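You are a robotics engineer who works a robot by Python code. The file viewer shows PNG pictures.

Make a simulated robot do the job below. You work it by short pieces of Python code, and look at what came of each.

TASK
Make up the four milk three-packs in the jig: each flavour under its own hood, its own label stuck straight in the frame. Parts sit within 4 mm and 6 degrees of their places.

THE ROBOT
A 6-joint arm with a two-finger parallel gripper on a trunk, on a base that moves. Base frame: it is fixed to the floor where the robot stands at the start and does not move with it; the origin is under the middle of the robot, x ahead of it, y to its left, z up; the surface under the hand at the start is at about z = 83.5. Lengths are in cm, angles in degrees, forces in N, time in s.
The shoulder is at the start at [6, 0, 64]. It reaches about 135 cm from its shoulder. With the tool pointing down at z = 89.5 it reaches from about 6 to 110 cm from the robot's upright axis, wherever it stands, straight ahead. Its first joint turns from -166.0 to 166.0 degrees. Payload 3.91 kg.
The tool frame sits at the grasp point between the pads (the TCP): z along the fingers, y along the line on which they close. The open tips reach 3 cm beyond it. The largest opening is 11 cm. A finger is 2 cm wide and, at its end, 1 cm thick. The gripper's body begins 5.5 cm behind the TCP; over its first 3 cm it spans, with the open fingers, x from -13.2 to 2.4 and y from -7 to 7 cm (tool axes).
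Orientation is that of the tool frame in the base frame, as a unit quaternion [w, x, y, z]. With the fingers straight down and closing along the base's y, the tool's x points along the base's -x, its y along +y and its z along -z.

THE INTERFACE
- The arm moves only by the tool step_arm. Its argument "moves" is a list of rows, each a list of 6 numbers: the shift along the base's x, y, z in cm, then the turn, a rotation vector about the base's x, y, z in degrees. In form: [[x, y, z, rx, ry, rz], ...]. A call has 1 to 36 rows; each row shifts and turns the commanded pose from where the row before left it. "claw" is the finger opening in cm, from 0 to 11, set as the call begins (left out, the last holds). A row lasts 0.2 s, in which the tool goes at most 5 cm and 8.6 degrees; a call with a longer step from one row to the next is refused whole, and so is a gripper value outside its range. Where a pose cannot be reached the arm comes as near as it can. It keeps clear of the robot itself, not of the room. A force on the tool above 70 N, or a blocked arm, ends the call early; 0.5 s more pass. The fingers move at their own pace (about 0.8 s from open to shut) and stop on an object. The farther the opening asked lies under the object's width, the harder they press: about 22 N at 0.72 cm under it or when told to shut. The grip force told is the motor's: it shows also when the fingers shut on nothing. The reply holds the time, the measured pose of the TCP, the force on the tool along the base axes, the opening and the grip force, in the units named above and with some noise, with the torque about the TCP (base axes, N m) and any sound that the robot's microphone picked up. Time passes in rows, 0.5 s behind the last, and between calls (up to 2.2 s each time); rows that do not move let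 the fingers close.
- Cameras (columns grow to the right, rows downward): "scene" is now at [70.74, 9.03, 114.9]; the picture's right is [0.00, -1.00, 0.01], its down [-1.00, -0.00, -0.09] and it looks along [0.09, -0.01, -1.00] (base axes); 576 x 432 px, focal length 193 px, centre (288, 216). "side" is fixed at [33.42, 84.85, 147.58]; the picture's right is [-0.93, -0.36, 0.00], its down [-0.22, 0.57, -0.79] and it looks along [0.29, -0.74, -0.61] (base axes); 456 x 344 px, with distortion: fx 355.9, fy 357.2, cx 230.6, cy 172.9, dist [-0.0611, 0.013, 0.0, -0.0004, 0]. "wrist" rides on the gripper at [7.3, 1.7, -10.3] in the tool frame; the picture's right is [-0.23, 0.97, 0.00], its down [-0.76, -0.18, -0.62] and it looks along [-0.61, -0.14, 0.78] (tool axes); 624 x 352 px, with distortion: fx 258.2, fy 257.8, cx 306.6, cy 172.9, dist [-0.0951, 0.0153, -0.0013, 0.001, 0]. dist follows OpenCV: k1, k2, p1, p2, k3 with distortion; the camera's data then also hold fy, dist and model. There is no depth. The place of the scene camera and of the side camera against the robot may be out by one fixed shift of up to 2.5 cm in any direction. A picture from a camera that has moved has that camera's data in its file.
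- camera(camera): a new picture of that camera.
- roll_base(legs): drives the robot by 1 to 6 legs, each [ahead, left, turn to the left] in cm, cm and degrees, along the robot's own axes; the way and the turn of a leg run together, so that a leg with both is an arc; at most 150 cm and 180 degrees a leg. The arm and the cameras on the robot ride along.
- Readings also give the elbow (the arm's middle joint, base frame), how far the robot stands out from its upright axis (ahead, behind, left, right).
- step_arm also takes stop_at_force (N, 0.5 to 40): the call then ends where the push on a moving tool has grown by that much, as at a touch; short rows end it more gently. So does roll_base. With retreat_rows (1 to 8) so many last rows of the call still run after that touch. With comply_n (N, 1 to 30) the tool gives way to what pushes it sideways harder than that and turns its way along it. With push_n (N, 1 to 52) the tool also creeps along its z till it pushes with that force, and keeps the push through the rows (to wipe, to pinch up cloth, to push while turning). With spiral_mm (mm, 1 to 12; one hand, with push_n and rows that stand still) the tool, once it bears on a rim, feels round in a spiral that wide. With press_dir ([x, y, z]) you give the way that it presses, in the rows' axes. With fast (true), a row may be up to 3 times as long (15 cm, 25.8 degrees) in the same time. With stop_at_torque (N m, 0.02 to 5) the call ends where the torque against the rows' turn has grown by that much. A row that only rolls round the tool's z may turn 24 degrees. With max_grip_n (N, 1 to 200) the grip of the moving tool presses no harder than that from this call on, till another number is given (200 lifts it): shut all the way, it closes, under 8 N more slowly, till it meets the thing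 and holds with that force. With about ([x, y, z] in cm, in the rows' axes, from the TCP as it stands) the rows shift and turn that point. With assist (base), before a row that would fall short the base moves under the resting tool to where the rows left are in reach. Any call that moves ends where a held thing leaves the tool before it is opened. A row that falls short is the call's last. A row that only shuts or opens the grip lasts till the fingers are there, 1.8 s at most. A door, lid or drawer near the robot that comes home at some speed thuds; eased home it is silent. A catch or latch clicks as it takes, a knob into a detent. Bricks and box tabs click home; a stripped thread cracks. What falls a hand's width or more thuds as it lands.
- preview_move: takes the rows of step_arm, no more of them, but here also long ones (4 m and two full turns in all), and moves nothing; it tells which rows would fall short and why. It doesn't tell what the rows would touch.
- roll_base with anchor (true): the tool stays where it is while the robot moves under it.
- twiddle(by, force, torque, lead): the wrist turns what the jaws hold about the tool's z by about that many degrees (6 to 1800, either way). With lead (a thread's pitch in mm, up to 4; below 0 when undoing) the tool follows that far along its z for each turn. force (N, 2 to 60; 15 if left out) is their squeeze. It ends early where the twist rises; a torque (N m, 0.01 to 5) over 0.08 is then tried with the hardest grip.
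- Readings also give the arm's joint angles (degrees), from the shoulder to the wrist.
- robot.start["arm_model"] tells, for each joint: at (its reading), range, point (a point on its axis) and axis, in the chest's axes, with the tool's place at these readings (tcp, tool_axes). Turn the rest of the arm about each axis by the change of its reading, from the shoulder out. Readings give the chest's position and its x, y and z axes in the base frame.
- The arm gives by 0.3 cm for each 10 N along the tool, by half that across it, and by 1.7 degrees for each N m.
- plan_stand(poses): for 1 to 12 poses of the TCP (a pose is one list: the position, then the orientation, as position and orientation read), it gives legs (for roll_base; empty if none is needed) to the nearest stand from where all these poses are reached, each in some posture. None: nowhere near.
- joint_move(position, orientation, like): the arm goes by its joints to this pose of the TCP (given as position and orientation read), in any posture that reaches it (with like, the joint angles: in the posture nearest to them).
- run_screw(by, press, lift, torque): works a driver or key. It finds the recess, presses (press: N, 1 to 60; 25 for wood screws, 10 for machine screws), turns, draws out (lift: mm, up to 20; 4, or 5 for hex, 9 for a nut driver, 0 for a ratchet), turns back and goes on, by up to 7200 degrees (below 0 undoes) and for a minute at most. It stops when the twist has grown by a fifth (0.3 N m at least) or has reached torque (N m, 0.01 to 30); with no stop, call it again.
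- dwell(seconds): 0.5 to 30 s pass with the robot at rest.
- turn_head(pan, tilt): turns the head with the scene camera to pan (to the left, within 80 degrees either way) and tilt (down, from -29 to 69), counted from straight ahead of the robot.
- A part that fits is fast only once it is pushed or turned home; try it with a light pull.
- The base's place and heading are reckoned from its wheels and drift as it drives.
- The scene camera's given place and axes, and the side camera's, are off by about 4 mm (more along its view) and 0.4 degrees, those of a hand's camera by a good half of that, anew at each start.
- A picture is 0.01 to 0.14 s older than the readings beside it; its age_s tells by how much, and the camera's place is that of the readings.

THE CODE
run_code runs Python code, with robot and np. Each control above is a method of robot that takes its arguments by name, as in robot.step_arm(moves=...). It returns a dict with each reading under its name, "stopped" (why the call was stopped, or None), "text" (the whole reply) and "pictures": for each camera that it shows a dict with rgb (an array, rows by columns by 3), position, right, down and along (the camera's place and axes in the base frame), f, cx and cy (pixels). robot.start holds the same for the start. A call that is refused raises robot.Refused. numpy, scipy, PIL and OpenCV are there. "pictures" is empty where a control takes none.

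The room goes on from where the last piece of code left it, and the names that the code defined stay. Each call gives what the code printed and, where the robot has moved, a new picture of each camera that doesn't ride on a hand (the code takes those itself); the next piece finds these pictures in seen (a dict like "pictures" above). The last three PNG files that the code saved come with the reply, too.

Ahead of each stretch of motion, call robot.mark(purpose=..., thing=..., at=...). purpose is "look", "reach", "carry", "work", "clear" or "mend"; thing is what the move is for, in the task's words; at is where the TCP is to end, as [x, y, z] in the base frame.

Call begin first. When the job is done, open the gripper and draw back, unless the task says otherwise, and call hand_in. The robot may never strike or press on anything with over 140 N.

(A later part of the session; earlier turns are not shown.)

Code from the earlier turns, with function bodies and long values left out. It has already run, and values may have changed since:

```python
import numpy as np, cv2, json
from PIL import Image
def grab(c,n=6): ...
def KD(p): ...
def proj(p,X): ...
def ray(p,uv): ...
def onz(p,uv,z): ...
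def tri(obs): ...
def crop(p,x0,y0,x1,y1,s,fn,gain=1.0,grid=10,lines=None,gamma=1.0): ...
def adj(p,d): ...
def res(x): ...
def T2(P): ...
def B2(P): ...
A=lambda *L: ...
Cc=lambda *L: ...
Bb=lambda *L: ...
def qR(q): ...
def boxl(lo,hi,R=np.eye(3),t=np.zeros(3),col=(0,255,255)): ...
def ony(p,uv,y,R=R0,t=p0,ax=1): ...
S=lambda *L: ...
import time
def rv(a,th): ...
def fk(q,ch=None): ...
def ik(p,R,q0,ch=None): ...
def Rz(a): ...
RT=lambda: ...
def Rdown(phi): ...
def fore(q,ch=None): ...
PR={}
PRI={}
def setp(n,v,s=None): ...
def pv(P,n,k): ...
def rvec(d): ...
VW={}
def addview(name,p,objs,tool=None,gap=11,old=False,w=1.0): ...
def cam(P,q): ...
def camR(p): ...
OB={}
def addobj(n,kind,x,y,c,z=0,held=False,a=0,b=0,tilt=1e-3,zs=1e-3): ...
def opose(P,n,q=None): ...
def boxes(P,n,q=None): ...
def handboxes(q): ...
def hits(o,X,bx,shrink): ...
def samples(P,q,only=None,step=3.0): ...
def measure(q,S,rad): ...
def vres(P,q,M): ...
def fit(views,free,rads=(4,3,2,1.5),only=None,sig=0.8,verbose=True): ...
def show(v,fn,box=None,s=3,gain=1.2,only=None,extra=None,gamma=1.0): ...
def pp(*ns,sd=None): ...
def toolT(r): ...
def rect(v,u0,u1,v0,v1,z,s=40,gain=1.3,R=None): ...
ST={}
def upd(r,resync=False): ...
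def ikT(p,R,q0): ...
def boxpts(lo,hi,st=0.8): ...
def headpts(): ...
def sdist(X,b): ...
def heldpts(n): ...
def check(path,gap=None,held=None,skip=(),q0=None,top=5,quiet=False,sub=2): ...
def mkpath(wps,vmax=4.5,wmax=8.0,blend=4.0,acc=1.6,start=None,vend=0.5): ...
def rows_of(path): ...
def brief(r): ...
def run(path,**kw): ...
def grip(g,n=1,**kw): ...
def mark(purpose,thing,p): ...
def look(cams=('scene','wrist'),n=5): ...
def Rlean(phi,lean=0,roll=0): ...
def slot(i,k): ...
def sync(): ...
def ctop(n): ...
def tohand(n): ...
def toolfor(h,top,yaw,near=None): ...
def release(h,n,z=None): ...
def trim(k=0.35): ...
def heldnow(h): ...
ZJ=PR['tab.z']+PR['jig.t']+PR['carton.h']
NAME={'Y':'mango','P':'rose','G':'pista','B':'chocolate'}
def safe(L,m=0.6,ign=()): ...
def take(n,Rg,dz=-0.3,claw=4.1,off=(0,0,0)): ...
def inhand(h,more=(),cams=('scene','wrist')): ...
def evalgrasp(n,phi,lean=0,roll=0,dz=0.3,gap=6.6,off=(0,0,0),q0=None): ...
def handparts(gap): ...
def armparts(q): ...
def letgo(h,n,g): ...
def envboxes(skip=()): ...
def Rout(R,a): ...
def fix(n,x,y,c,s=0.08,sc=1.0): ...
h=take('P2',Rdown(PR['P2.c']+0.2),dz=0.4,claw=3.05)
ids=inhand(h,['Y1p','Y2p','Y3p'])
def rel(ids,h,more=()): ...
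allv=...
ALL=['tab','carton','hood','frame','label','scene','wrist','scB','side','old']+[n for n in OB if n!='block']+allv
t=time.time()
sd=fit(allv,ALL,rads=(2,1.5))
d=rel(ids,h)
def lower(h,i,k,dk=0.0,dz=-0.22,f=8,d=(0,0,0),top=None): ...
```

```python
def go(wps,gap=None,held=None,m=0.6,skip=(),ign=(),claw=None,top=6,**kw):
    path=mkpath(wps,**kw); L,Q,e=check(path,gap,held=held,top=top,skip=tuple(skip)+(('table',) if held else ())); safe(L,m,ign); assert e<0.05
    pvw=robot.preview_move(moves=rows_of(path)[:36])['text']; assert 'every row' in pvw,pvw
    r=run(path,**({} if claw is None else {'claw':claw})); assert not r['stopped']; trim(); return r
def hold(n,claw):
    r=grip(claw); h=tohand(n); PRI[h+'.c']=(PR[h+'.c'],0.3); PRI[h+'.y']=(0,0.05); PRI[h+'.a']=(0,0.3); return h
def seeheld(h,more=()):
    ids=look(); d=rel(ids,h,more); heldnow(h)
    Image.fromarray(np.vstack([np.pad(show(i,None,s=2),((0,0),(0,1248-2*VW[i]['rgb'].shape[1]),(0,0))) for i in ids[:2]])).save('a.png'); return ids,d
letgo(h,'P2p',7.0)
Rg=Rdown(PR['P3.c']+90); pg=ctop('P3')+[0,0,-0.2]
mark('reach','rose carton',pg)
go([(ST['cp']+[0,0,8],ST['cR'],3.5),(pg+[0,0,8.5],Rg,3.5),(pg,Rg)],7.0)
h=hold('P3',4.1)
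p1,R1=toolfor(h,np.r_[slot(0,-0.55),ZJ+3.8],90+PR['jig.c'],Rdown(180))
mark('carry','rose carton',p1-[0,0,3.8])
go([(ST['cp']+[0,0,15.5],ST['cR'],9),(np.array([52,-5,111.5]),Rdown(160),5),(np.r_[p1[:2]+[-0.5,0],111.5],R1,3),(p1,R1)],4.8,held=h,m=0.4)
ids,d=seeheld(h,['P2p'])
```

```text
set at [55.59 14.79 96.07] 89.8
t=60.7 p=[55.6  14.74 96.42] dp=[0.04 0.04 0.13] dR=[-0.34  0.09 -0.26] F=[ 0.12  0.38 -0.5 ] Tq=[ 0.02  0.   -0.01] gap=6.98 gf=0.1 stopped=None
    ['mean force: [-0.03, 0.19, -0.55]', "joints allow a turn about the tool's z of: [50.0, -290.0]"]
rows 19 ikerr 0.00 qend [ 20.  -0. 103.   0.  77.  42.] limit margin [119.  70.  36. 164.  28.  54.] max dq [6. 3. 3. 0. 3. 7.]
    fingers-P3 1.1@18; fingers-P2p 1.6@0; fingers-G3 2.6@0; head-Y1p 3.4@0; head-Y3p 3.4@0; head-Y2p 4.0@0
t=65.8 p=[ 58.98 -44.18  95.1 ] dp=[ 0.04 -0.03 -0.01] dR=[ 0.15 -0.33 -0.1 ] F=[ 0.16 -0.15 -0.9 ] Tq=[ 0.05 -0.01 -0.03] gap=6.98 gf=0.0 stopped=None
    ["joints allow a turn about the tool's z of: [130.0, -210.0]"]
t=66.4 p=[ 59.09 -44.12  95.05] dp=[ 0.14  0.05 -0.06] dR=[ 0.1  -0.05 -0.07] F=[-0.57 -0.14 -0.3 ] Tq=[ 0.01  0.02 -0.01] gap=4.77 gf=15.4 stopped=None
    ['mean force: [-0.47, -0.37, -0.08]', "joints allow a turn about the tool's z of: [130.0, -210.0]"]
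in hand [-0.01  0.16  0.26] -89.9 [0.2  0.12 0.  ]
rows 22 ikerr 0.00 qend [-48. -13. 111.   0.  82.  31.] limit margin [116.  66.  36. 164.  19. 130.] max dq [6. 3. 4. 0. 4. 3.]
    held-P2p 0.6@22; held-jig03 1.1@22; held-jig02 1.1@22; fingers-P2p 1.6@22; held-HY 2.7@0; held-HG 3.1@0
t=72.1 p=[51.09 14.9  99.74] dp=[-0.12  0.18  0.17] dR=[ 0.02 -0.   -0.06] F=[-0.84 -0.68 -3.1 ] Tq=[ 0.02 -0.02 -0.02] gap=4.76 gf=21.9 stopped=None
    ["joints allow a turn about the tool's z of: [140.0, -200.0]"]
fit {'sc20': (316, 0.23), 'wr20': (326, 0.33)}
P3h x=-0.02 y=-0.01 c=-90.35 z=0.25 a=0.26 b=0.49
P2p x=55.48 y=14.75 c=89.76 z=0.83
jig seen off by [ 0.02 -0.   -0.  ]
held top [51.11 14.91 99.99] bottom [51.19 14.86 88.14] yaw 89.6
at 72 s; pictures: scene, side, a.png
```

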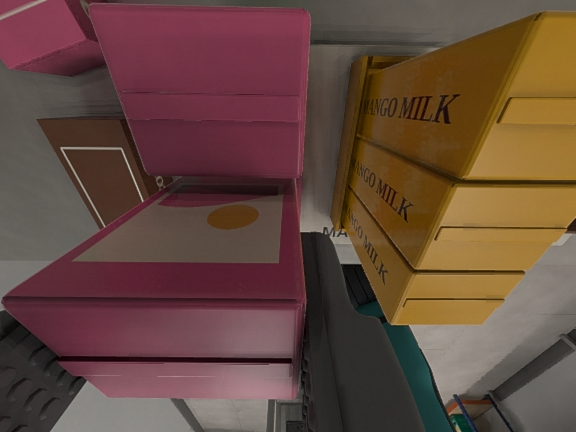

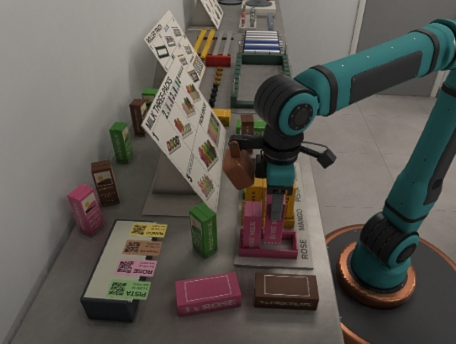

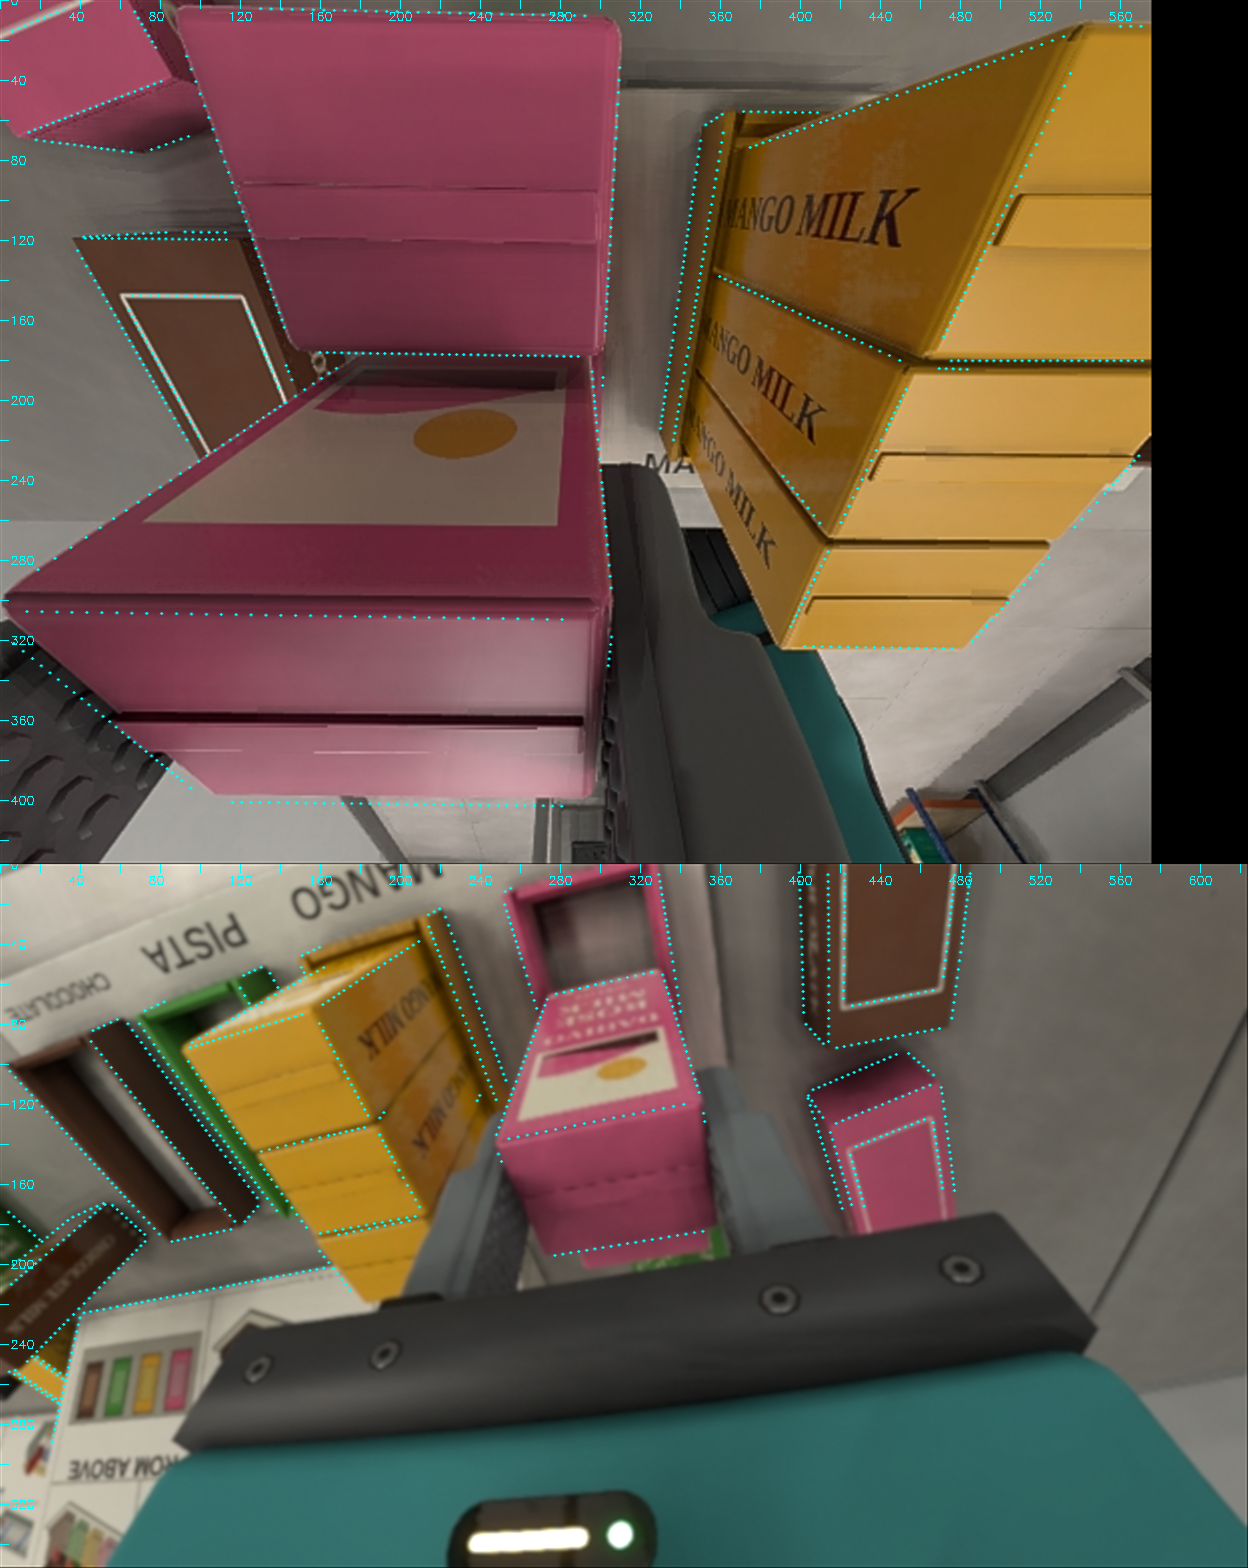

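```python
PR[h+'.b']=0.25; PR[h+'.a']=0.1; PR[h+'.c']=-90.1
r=lower(h,0,0.08,-0.35,d=d,dz=-0.18)
```

```text
t=74.1 p=[51.85 14.71 95.85] dp=[0.   0.01 0.14] dR=[-0.08 -0.14 -0.16] F=[-1.21 -0.88  0.9 ] Tq=[0.05 0.07 0.02] gap=4.76 gf=21.7 stopped=None
    ["joints allow a turn about the tool's z of: [140.0, -200.0]"]
held top [51.87 14.73 96.1 ] bottom [51.9  14.71 84.25] yaw 89.8
target [51.85 14.72] 96.14418824898236
at 74 s; pictures: scene, side
```

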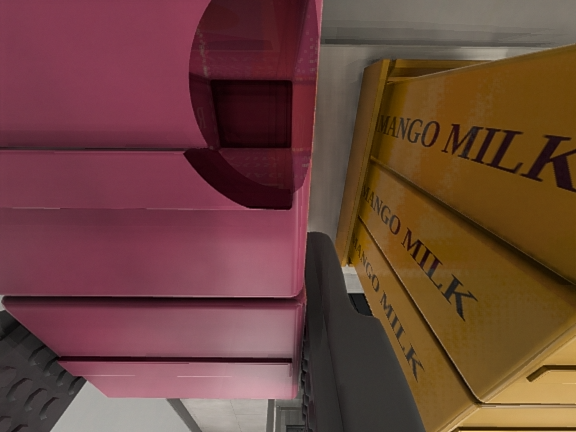

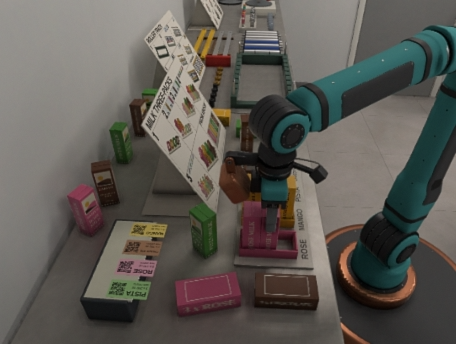

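```python
def evalg2(n,phi,lean,depth=1.3,gap=6.6,tip=2.0):
    "pad point 'tip' cm beyond TCP sits 'depth' under the top centre"
    R=Rlean(phi,lean); p=ctop(n)-[0,0,depth]-R[:,2]*tip
    q,e=ikT(p,R,np.array([-15,22,73,0,85,170-phi]))
    L,Q,e=check([(p+[0,0,z],R) for z in(0,4,8,12)],gap,q0=q,quiet=True,sub=1)
    print(n,phi,lean,p,q.round(0),round(e,2),'; '.join(f'{a}-{b} {d:.1f}@{i:g}' for (a,b),(d,i) in L[:5])); return p,R
for lean in(-25,-30,-35,-40,-45): evalg2('P1',158.1,lean,depth=1.6,tip=1.6)
for lean in(15,20,25): evalg2('P1',-21.9,lean,depth=1.6,tip=1.6)
```

```text
P1 158.1 -25 [93.99 11.17 95.16] [-35.  18.  82. -18.  61.  45.] 0.0 head-wall 0.2@0; fingers-P1 0.9@0; forearm-sign 3.0@0; fingers-B1 3.1@0; fingers-wall 3.4@0
P1 158.1 -30 [93.88 11.21 95.1 ] [-35.  17.  85. -23.  57.  49.] 0.0 fingers-P1 0.9@0; head-wall 1.3@0; fingers-B1 3.0@0; forearm-sign 3.3@0; fingers-wall 3.3@0
P1 158.1 -35 [93.77 11.26 95.02] [-36.  16.  87. -28.  53.  54.] 0.0 fingers-P1 0.9@0; head-wall 2.5@0; fingers-B1 3.0@0; fingers-wall 3.3@0; forearm-sign 3.6@0
P1 158.1 -40 [93.67 11.3  94.94] [-37.  15.  90. -35.  49.  59.] 0.0 fingers-P1 0.9@0; fingers-B1 3.0@0; head-wall 3.1@0; fingers-wall 3.2@0; forearm-sign 4.2@0
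P1 158.1 -45 [93.57 11.34 94.84] [-38.  14.  92. -42.  46.  65.] 0.0 fingers-P1 0.9@0; fingers-B1 3.0@0; fingers-wall 3.2@0; head-wall 3.8@0; body-P1 4.7@0
P1 -21.9 15 [94.24 11.07 95.26] [-33.  21.  77. -10.  71. 172.] 25.13 cam-wall 0.6@0; fingers-P1 0.9@0; forearm-sign 2.6@0; fingers-B1 3.2@0; camarm-wall 3.4@0
P1 -21.9 20 [94.11 11.12 95.21] [-34.  20.  79. -13.  66. 172.] 26.41 fingers-P1 0.9@0; cam-wall 1.8@0; forearm-sign 2.7@0; fingers-B1 3.1@0; fingers-wall 3.5@0
P1 -21.9 25 [93.99 11.17 95.16] [-35.  18.  82. -18.  61. 172.] 27.98 fingers-P1 0.9@0; forearm-sign 3.0@0; cam-wall 3.0@0; fingers-B1 3.1@0; fingers-wall 3.4@0
at 74 s; pictures: none, as the robot has not moved
```

```python
letgo(h,'P3p',6.8); PR['P2p.x']=55.66
Rg=Rlean(PR['P1.c']+90,-35); pg=ctop('P1')-[0,0,1.8]-Rg[:,2]*1.85
mark('reach','rose carton',pg)
go([(ST['cp']+[0,0,9],ST['cR'],4),(np.array([74,15.5,107]),Rlean(170,-15),8),(pg-Rg[:,2]*6+[0,0,2],Rg,3),(pg,Rg)],6.8,m=0.7)
ids=look(); 
for k in 'xy': PRI['P1.'+k]=(PR['P1.'+k],0.3)
sd=fit(ids,['P1']+ids,rads=(4,2.5,1.5)); pp('P1',*ids,sd=sd); print('carton in tool frame',ST['R'].T@(ctop('P1')-ST['p']))
show(ids[0],'a.png',s=2,gain=1.3);show(ids[1],'b.png',s=2,gain=1.3)
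```

```text
set at [51.87 14.73 96.1 ] 89.8
t=74.7 p=[51.93 14.51 95.72] dp=[ 0.09 -0.19  0.01] dR=[-0.18 -0.01 -0.16] F=[0.98 0.12 0.4 ] Tq=[-0.01  0.    0.01] gap=6.77 gf=0.1 stopped=None
    ['mean force: [-0.31, -0.05, 0.21]', "joints allow a turn about the tool's z of: [140.0, -200.0]"]
rows 15 ikerr 0.00 qend [-36.  16.  87. -28.  53.  54.] limit margin [116.  71.  33. 136.  29. 118.] max dq [2. 3. 5. 5. 5. 5.]
    fingers-P3p 1.0@0; fingers-P1 1.0@13.5; fingers-P2p 1.3@0; fingers-Y3p 2.2@0; fingers-Y2p 2.4@0; fingers-Y1p 2.5@0
t=78.2 p=[93.7  11.24 94.85] dp=[ 0.06 -0.07 -0.18] dR=[ 0.01  0.05 -0.11] F=[ 0.16 -0.15  0.8 ] Tq=[0.01 0.04 0.  ] gap=6.77 gf=0.1 stopped=None
    ["joints allow a turn about the tool's z of: [110.0, -220.0]"]
fit {'sc21': (243, 0.38), 'wr21': (335, 0.28)}
P1 x=94.74(0.01) y=11.00(0.01) c=68.13(0.18)
sc21 x=0.02(0.01) y=0.06(0.02) z=-0.02(0.01) a=0.00(0.05) b=0.09(0.05) c=0.03(0.06)
wr21 x=-0.00(0.03) y=0.03(0.02) z=0.09(0.02) a=0.03(0.05) b=0.01(0.03) c=0.00(0.05)
carton in tool frame [-1.13  0.18  0.23]
at 78 s; pictures: scene, side, a.png, b.png
```

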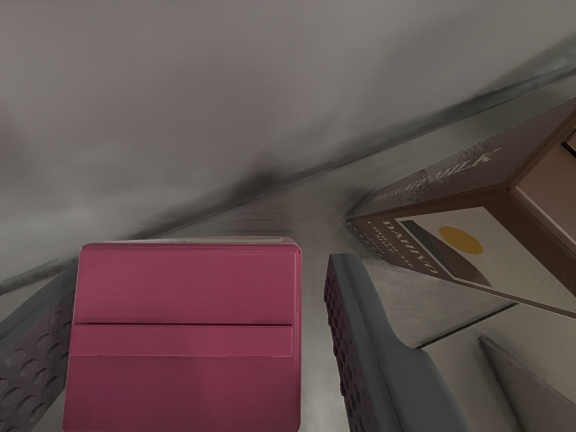

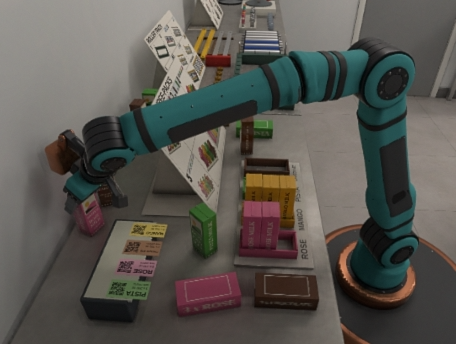

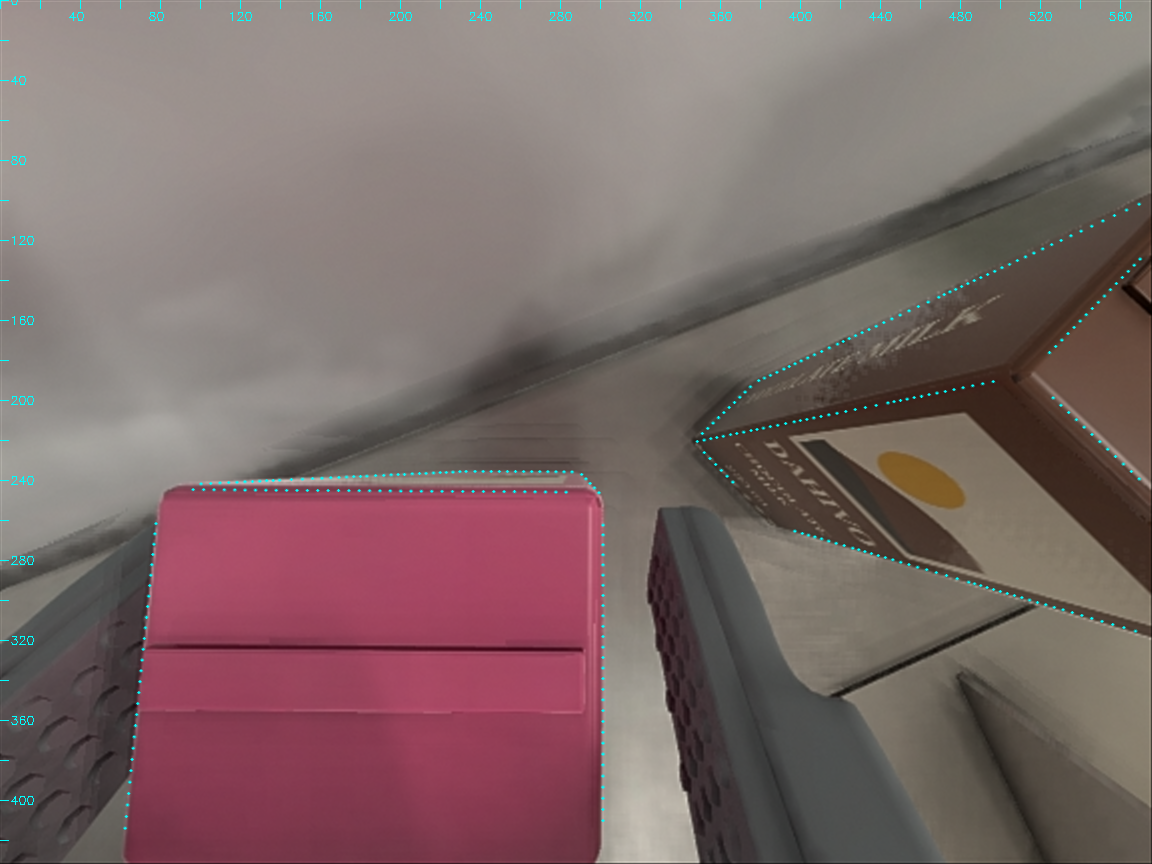

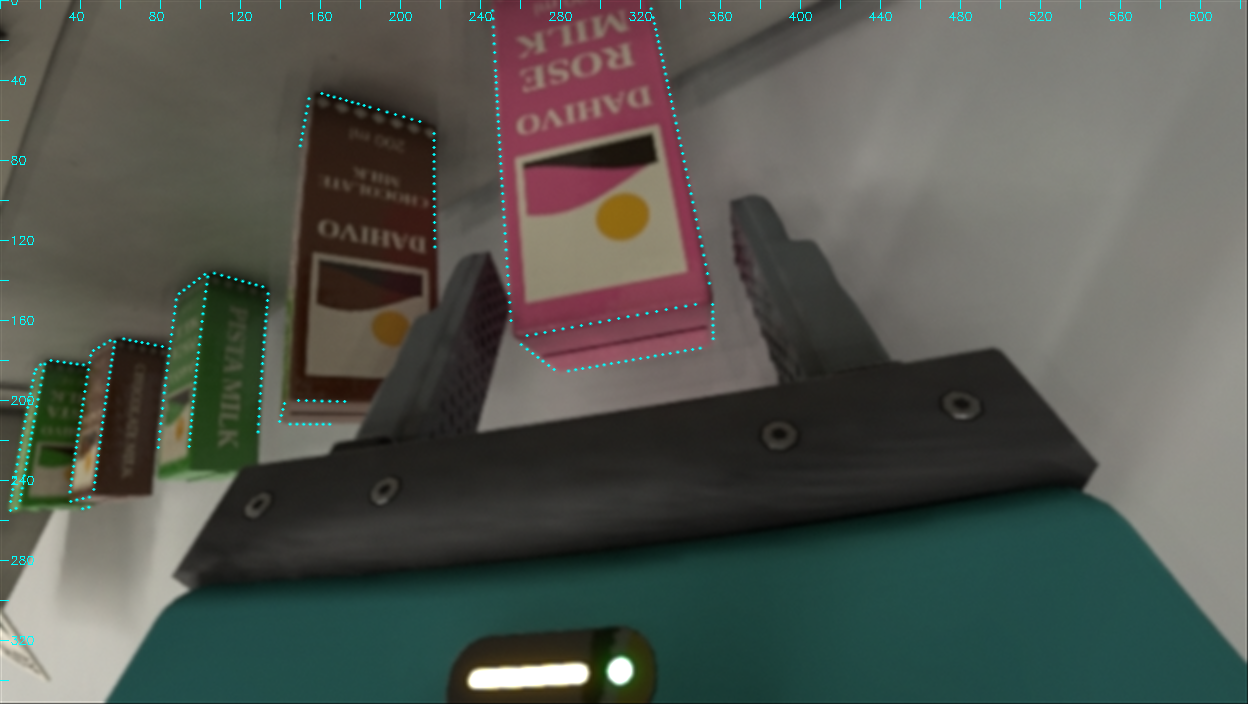

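```python
sd=fit(['sc21','wr21','sc15'],['B1']); fix('B1',PR['B1.x'],PR['B1.y'],PR['B1.c']); pp('B1')
h=hold('P1',4.1)
p1,R1=toolfor(h,np.r_[slot(0,-4.35),ZJ+3.8],90+PR['jig.c'],Rlean(180,-35))
mark('carry','rose carton',p1-[0,0,3.8])
go([(ST['cp']+[-1.5,0.8,9],ST['cR'],4),(np.array([83,14.7,110.3]),ST['cR'],6),(np.r_[p1[:2]+[-1.0,0],110.8],R1,2.5),(p1,R1)],4.8,held=h,m=0.4)
ids,d=seeheld(h,['P3p','P2p'])
```

```text
fit {'sc21': (231, 0.29), 'wr21': (400, 0.26), 'sc15': (899, 0.22)}
B1 x=93.60 y=0.80 c=20.77
t=78.8 p=[93.78 11.31 94.86] dp=[ 0.12  0.03 -0.1 ] dR=[ 0.01  0.03 -0.07] F=[0.28 0.23 1.  ] Tq=[-0.02 -0.   -0.01] gap=4.81 gf=15.9 stopped=None
    ['mean force: [0.23, 0.12, 0.38]', "joints allow a turn about the tool's z of: [110.0, -220.0]"]
in hand [-1.08 -0.07 -0.21] -89.9 [ -0.02 -34.95   0.03]
rows 18 ikerr 0.00 qend [-63. -26. 124. -29.  60.  56.] limit margin [100.  57.  23. 135.  46. 116.] max dq [4. 4. 4. 1. 4. 2.]
    held-P3p 0.7@18; held-jig01 1.1@18; held-jig03 1.1@18; held-jig02 1.1@18; fingers-P3p 1.7@18; head-wall 2.6@0
t=83.3 p=[46.5  14.76 99.33] dp=[ 0.08  0.04 -0.05] dR=[-0.1   0.14 -0.24] F=[ 0.   0.  -2.5] Tq=[0.03 0.04 0.02] gap=4.81 gf=22.0 stopped=None
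    ["joints allow a turn about the tool's z of: [110.0, -220.0]"]
fit {'sc22': (337, 0.13), 'wr22': (335, 0.33)}
P1h x=-1.18 y=0.04 c=-90.01 z=-0.13 a=0.13 b=-34.90
P3p x=51.80 y=14.62 c=90.13 z=0.83
P2p x=55.62 y=14.73 c=90.40 z=0.83
jig seen off by [-0.01 -0.02  0.01]
held top [47.54 14.72 99.89] bottom [47.52 14.68 88.04] yaw 89.7
at 83 s; pictures: scene, side, a.png
```

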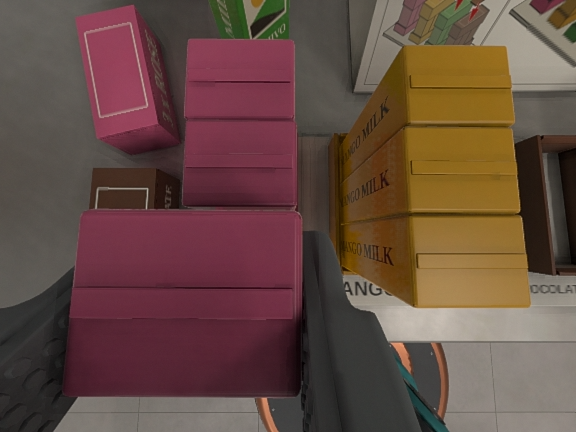

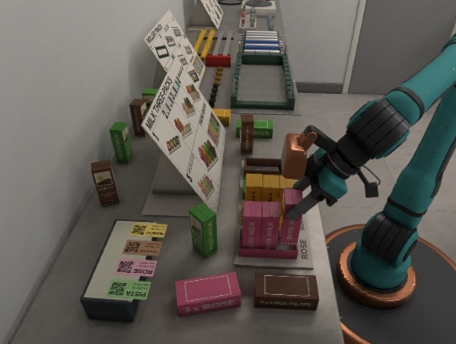

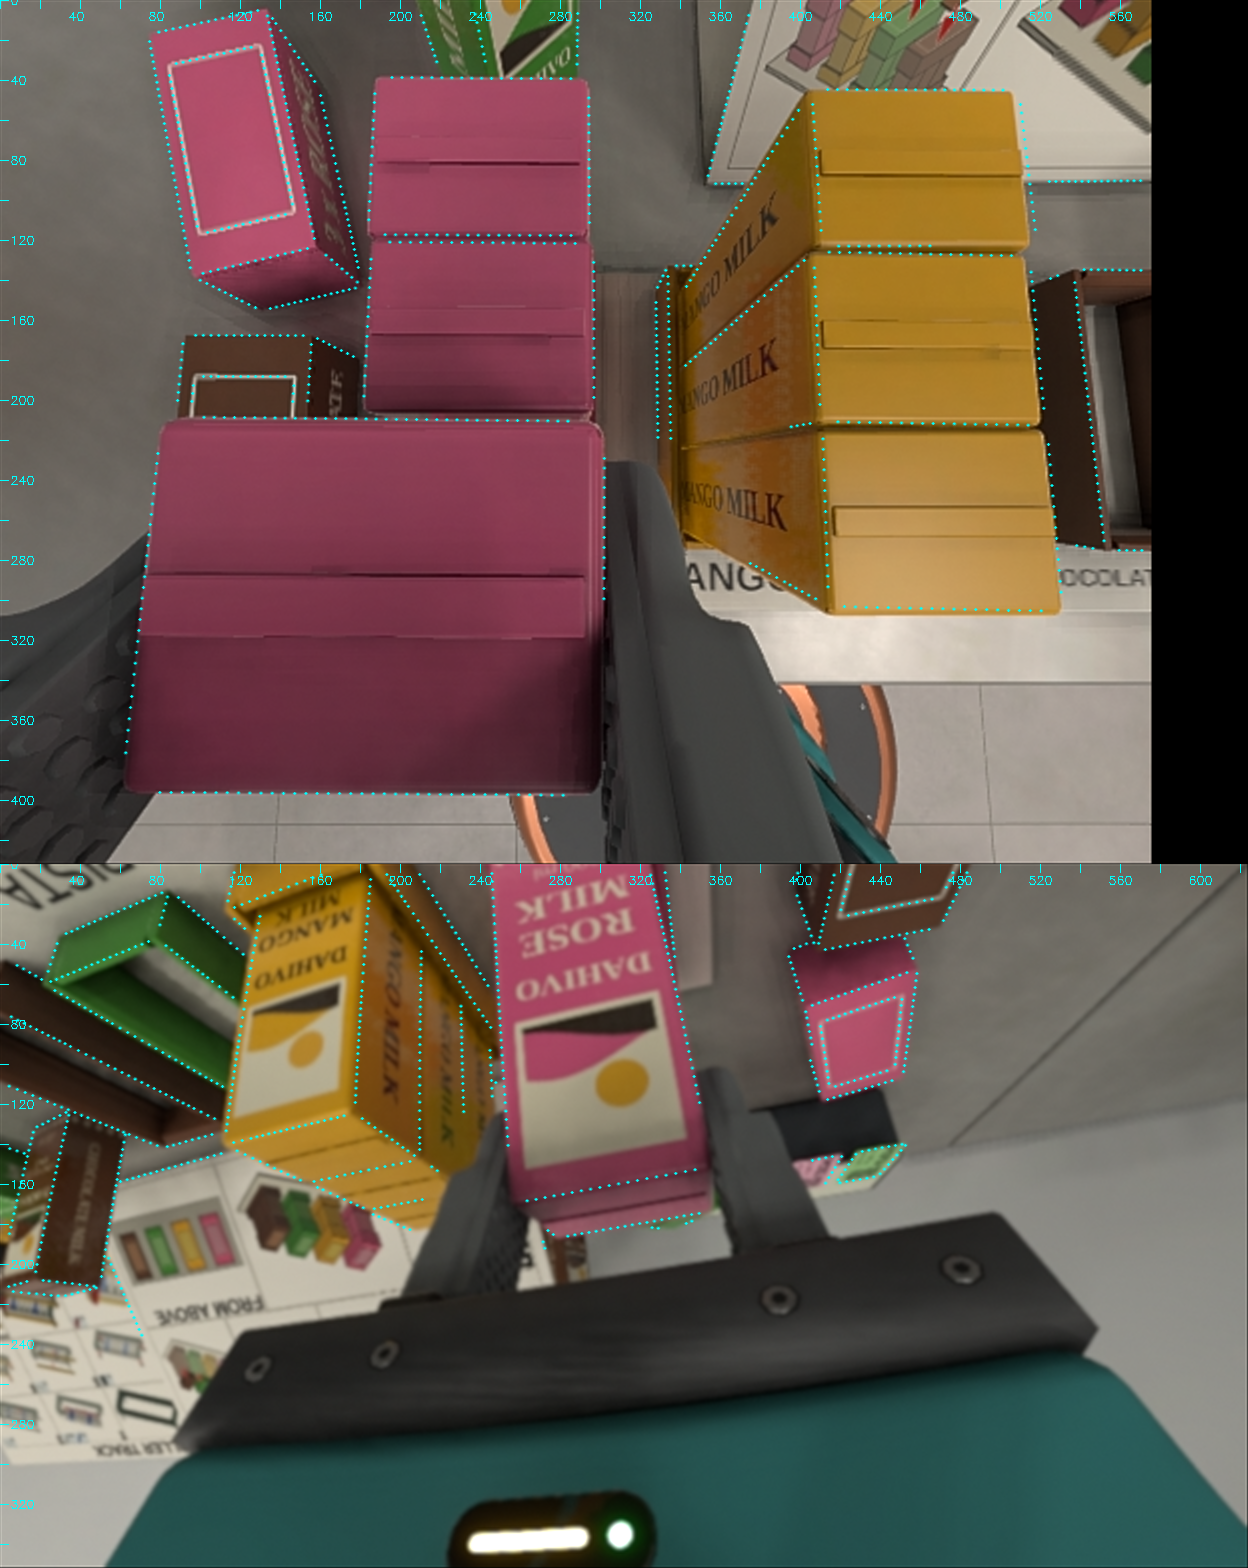

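```python
r=lower(h,0,-3.83,-0.03,d=d,dz=-0.2)
```

```text
t=85.5 p=[47.   14.7  95.56] dp=[ 0.11 -0.04  0.18] dR=[ 0.04 -0.45  0.18] F=[0.31 0.32 0.8 ] Tq=[-0.03 -0.    0.02] gap=4.81 gf=21.6 stopped=None
    ["joints allow a turn about the tool's z of: [110.0, -230.0]"]
held top [48.04 14.67 96.13] bottom [48.13 14.67 84.28] yaw 90.2
target [47.94 14.72] 96.14418824898236
at 86 s; pictures: scene, side
```

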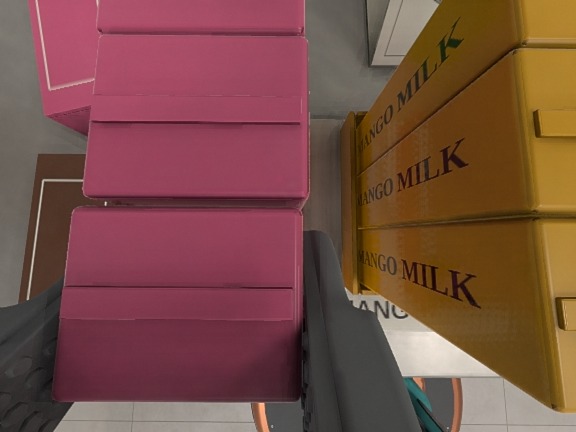

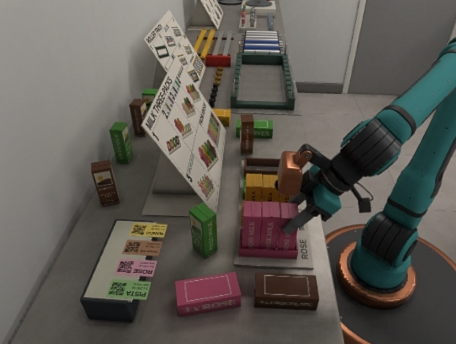

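```python
letgo(h,'P1p',7.0)
def tipped(n,R0_,a,dz=0.4):
    "grasp pose for a carton that tips by a degrees about its near bottom edge"
    T=ctop(n); Y=rv(np.array([0,1.,0]),np.radians(-a)); piv=np.array([T[0]-1.9,T[1],PR['tab.z']]); return piv+Y@(T+[0,0,dz]-piv),Y@R0_
pg,Rg=tipped('G1',Rdown(PR['G1.c']+180),4); print(pg)
mark('reach','pista carton',pg)
go([(ST['cp']-ST['cR'][:,2]*3+[0,0,6],ST['cR'],4),(np.array([68,0,116.5]),Rout(Rdown(220),12),8),(np.array([89,-16.5,116]),Rout(Rg,3),6),(pg+[-0.1,0,8],Rg,2),(pg+[0,0,4.5],Rg)],7.0,m=0.7)
ids=look(); 
for n in('G1','G2','B2'):
    for k in 'xy': PRI[n+'.'+k]=(PR[n+'.'+k],0.3)
sd=fit(ids,['G1','G2','B2']+ids,rads=(4,2.5,1.5)); pp('G1','G2','B2',*ids,sd=sd)
show(ids[0],'a.png',s=2,gain=1.4);show(ids[1],'b.png',s=2,gain=1.3)
```

```text
set at [48.04 14.67 96.13] 90.2
t=86.0 p=[46.91 14.83 95.33] dp=[ 0.03  0.09 -0.05] dR=[ 0.22 -0.22  0.1 ] F=[0.34 0.42 0.6 ] Tq=[-0.01  0.01 -0.02] gap=6.98 gf=0.0 stopped=None
    ['mean force: [0.36, 0.16, 0.05]', "joints allow a turn about the tool's z of: [110.0, -230.0]"]
[ 94.42 -18.31  95.81]
rows 21 ikerr 0.00 qend [-11.  22.  69.   0.  85. -94.] limit margin [100.  57.  19. 134.  20.  78.] max dq [ 8.  4.  6.  7.  5. 16.]
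    fingers-P1p 1.0@0; fingers-P3p 1.1@0; body-wall 1.4@21; fingers-wall 1.5@21; fingers-Y2p 2.1@0; fingers-G1 2.5@21
t=91.2 p=[ 94.64 -18.24 100.49] dp=[0.22 0.07 0.18] dR=[ 0.45 -0.03  0.07] F=[-0.12 -0.38  0.7 ] Tq=[ 0.01 -0.   -0.02] gap=6.98 gf=0.1 stopped=None
    ["joints allow a turn about the tool's z of: [260.0, -70.0]"]
fit {'sc23': (291, 0.23), 'wr23': (118, 0.45)}
G1 x=95.31(0.03) y=-18.28(0.03) c=86.55(0.24)
G2 x=91.90(0.03) y=-42.23(0.07) c=-2.31(0.92)
B2 x=94.01(0.04) y=-33.98(0.06) c=83.03(1.02)
sc23 x=-0.01(0.03) y=-0.01(0.03) z=-0.03(0.02) a=0.01(0.04) b=0.03(0.04) c=-0.01(0.05)
wr23 x=-0.00(0.03) y=0.00(0.03) z=-0.03(0.03) a=-0.01(0.06) b=-0.02(0.06) c=-0.01(0.06)
at 91 s; pictures: scene, side, a.png, b.png
```

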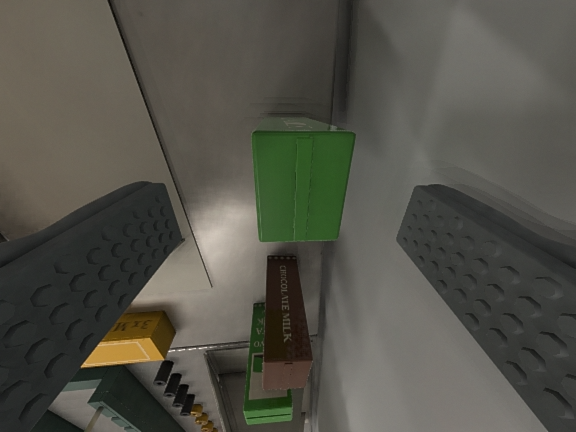

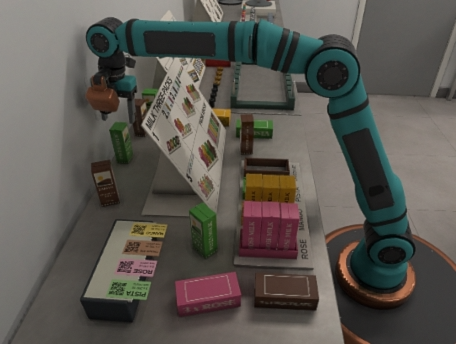

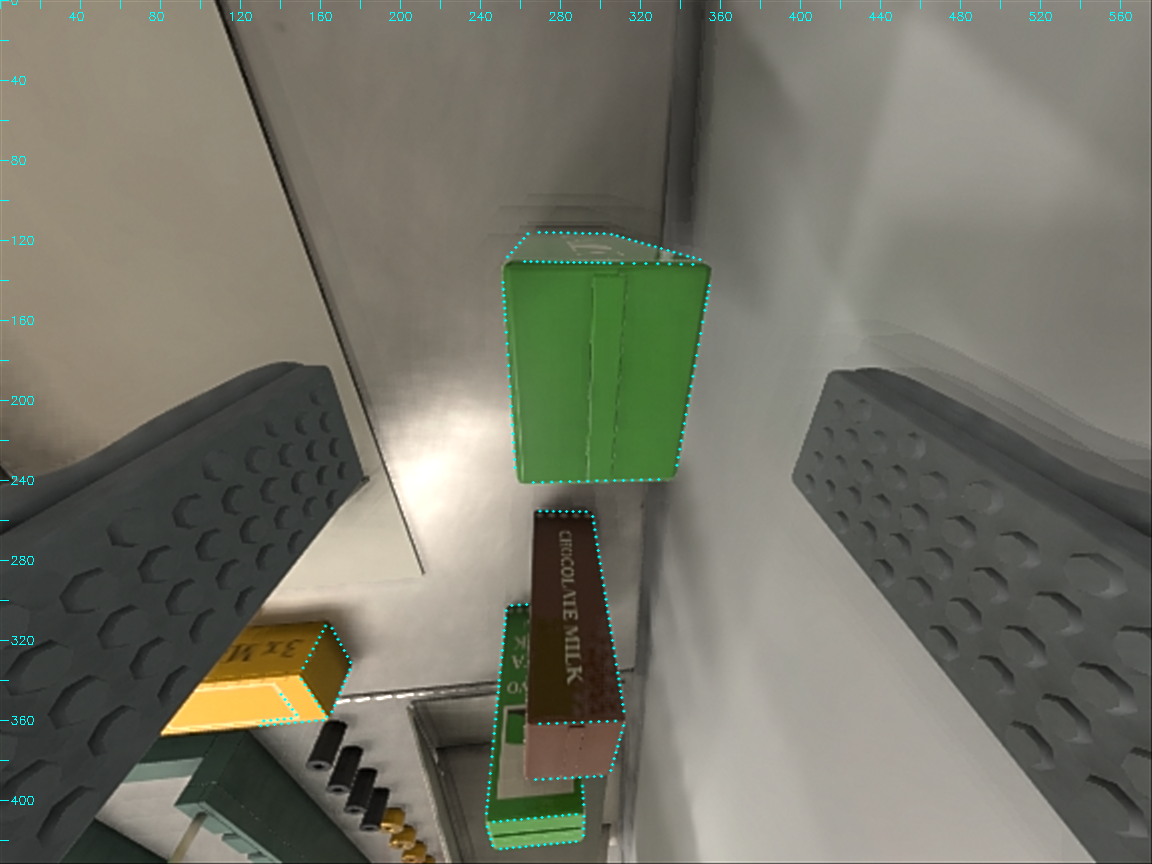

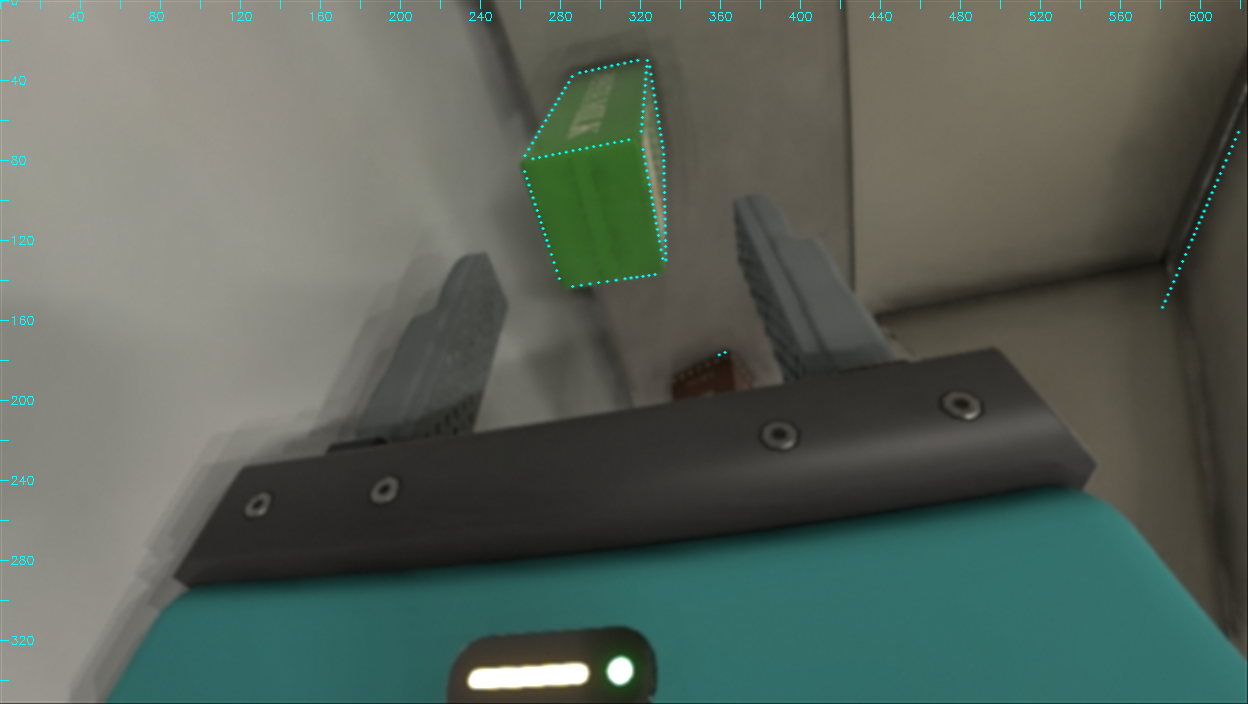

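```python
pg,Rg=tipped('G1',Rdown(PR['G1.c']+180.3),4)
go([(pg,Rg)],7.0,m=0.5)
h=hold('G1',3.05)
PRI[h+'.z']=(PR[h+'.z'],0.3)
p1,R1=toolfor(h,np.r_[slot(2,3.8),ZJ+3.8],90+PR['jig.c'],Rdown(270))
Rm=Rdown(268)
mark('carry','pista carton',p1-[0,0,3.8])
go([(ST['cp']+[-0.6,0,6],ST['cR'],3),(np.array([88.5,-15.5,117]),Rout(Rm,9),5),(np.array([84,-13,125.3]),Rout(Rm,14),3),(np.array([73,-9,125.3]),Rout(Rm,10),4),(np.array([57.5,-4.6,112]),R1,6),(p1+[0,0,3],R1,2),(p1,R1)],3.8,held=h,m=0.5,vmax=4.4)
ids,d=seeheld(h)
```

```text
rows 4 ikerr 0.00 qend [-11.  22.  74.   0.  80. -93.] limit margin [153.  96.  66. 163.  30.  78.] max dq [0. 0. 2. 0. 2. 0.]
    fingers-G1 0.8@4; body-wall 1.3@0; fingers-wall 1.4@0; forearm-sign 2.3@4; wrist-wall 2.7@0; head-wall 2.8@4
t=92.5 p=[ 94.49 -18.21  95.76] dp=[ 0.04  0.07 -0.05] dR=[-0.04  0.06 -0.06] F=[-0.44 -0.07  0.7 ] Tq=[-0.01 -0.02  0.  ] gap=6.98 gf=0.1 stopped=None
    ["joints allow a turn about the tool's z of: [260.0, -70.0]"]
t=93.6 p=[ 94.53 -18.24  95.75] dp=[ 0.06  0.01 -0.04] dR=[-0.26  0.16  0.12] F=[ 0.87 -0.58  2.6 ] Tq=[-0.02 -0.    0.03] gap=3.79 gf=22.2 stopped=None
    ['mean force: [0.7, -0.26, 1.24]', "joints allow a turn about the tool's z of: [260.0, -70.0]"]
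in hand [-0.    0.75 -0.49] 179.6 [-3.83  0.06  0.  ]
rows 20 ikerr 0.00 qend [-23. -15. 112.  -0.  83. -84.] limit margin [141.  69.  35. 163.  16.  79.] max dq [1. 4. 7. 0. 4. 1.]
    held-jig23 1.1@20; held-jig22 1.1@20; held-jig20 1.2@20; body-wall 1.4@0; forearm-sign 2.3@0; wrist-wall 2.8@0
t=98.2 p=[ 55.44  -4.39 100.37] dp=[-0.12 -0.11  0.05] dR=[-0.    0.09 -0.09] F=[-0.62  0.71 -2.2 ] Tq=[-0.02 -0.    0.  ] gap=3.78 gf=21.4 stopped=None
    ["joints allow a turn about the tool's z of: [250.0, -80.0]"]
fit {'sc24': (321, 0.22), 'wr24': (213, 0.32)}
G1h x=0.02 y=0.01 c=180.28 z=-0.48 a=0.28 b=-0.19
jig seen off by [ 0.04 -0.04 -0.03]
held top [55.45 -4.41 99.89] bottom [55.49 -4.47 88.04] yaw 90.2
at 98 s; pictures: scene, side, a.png
```

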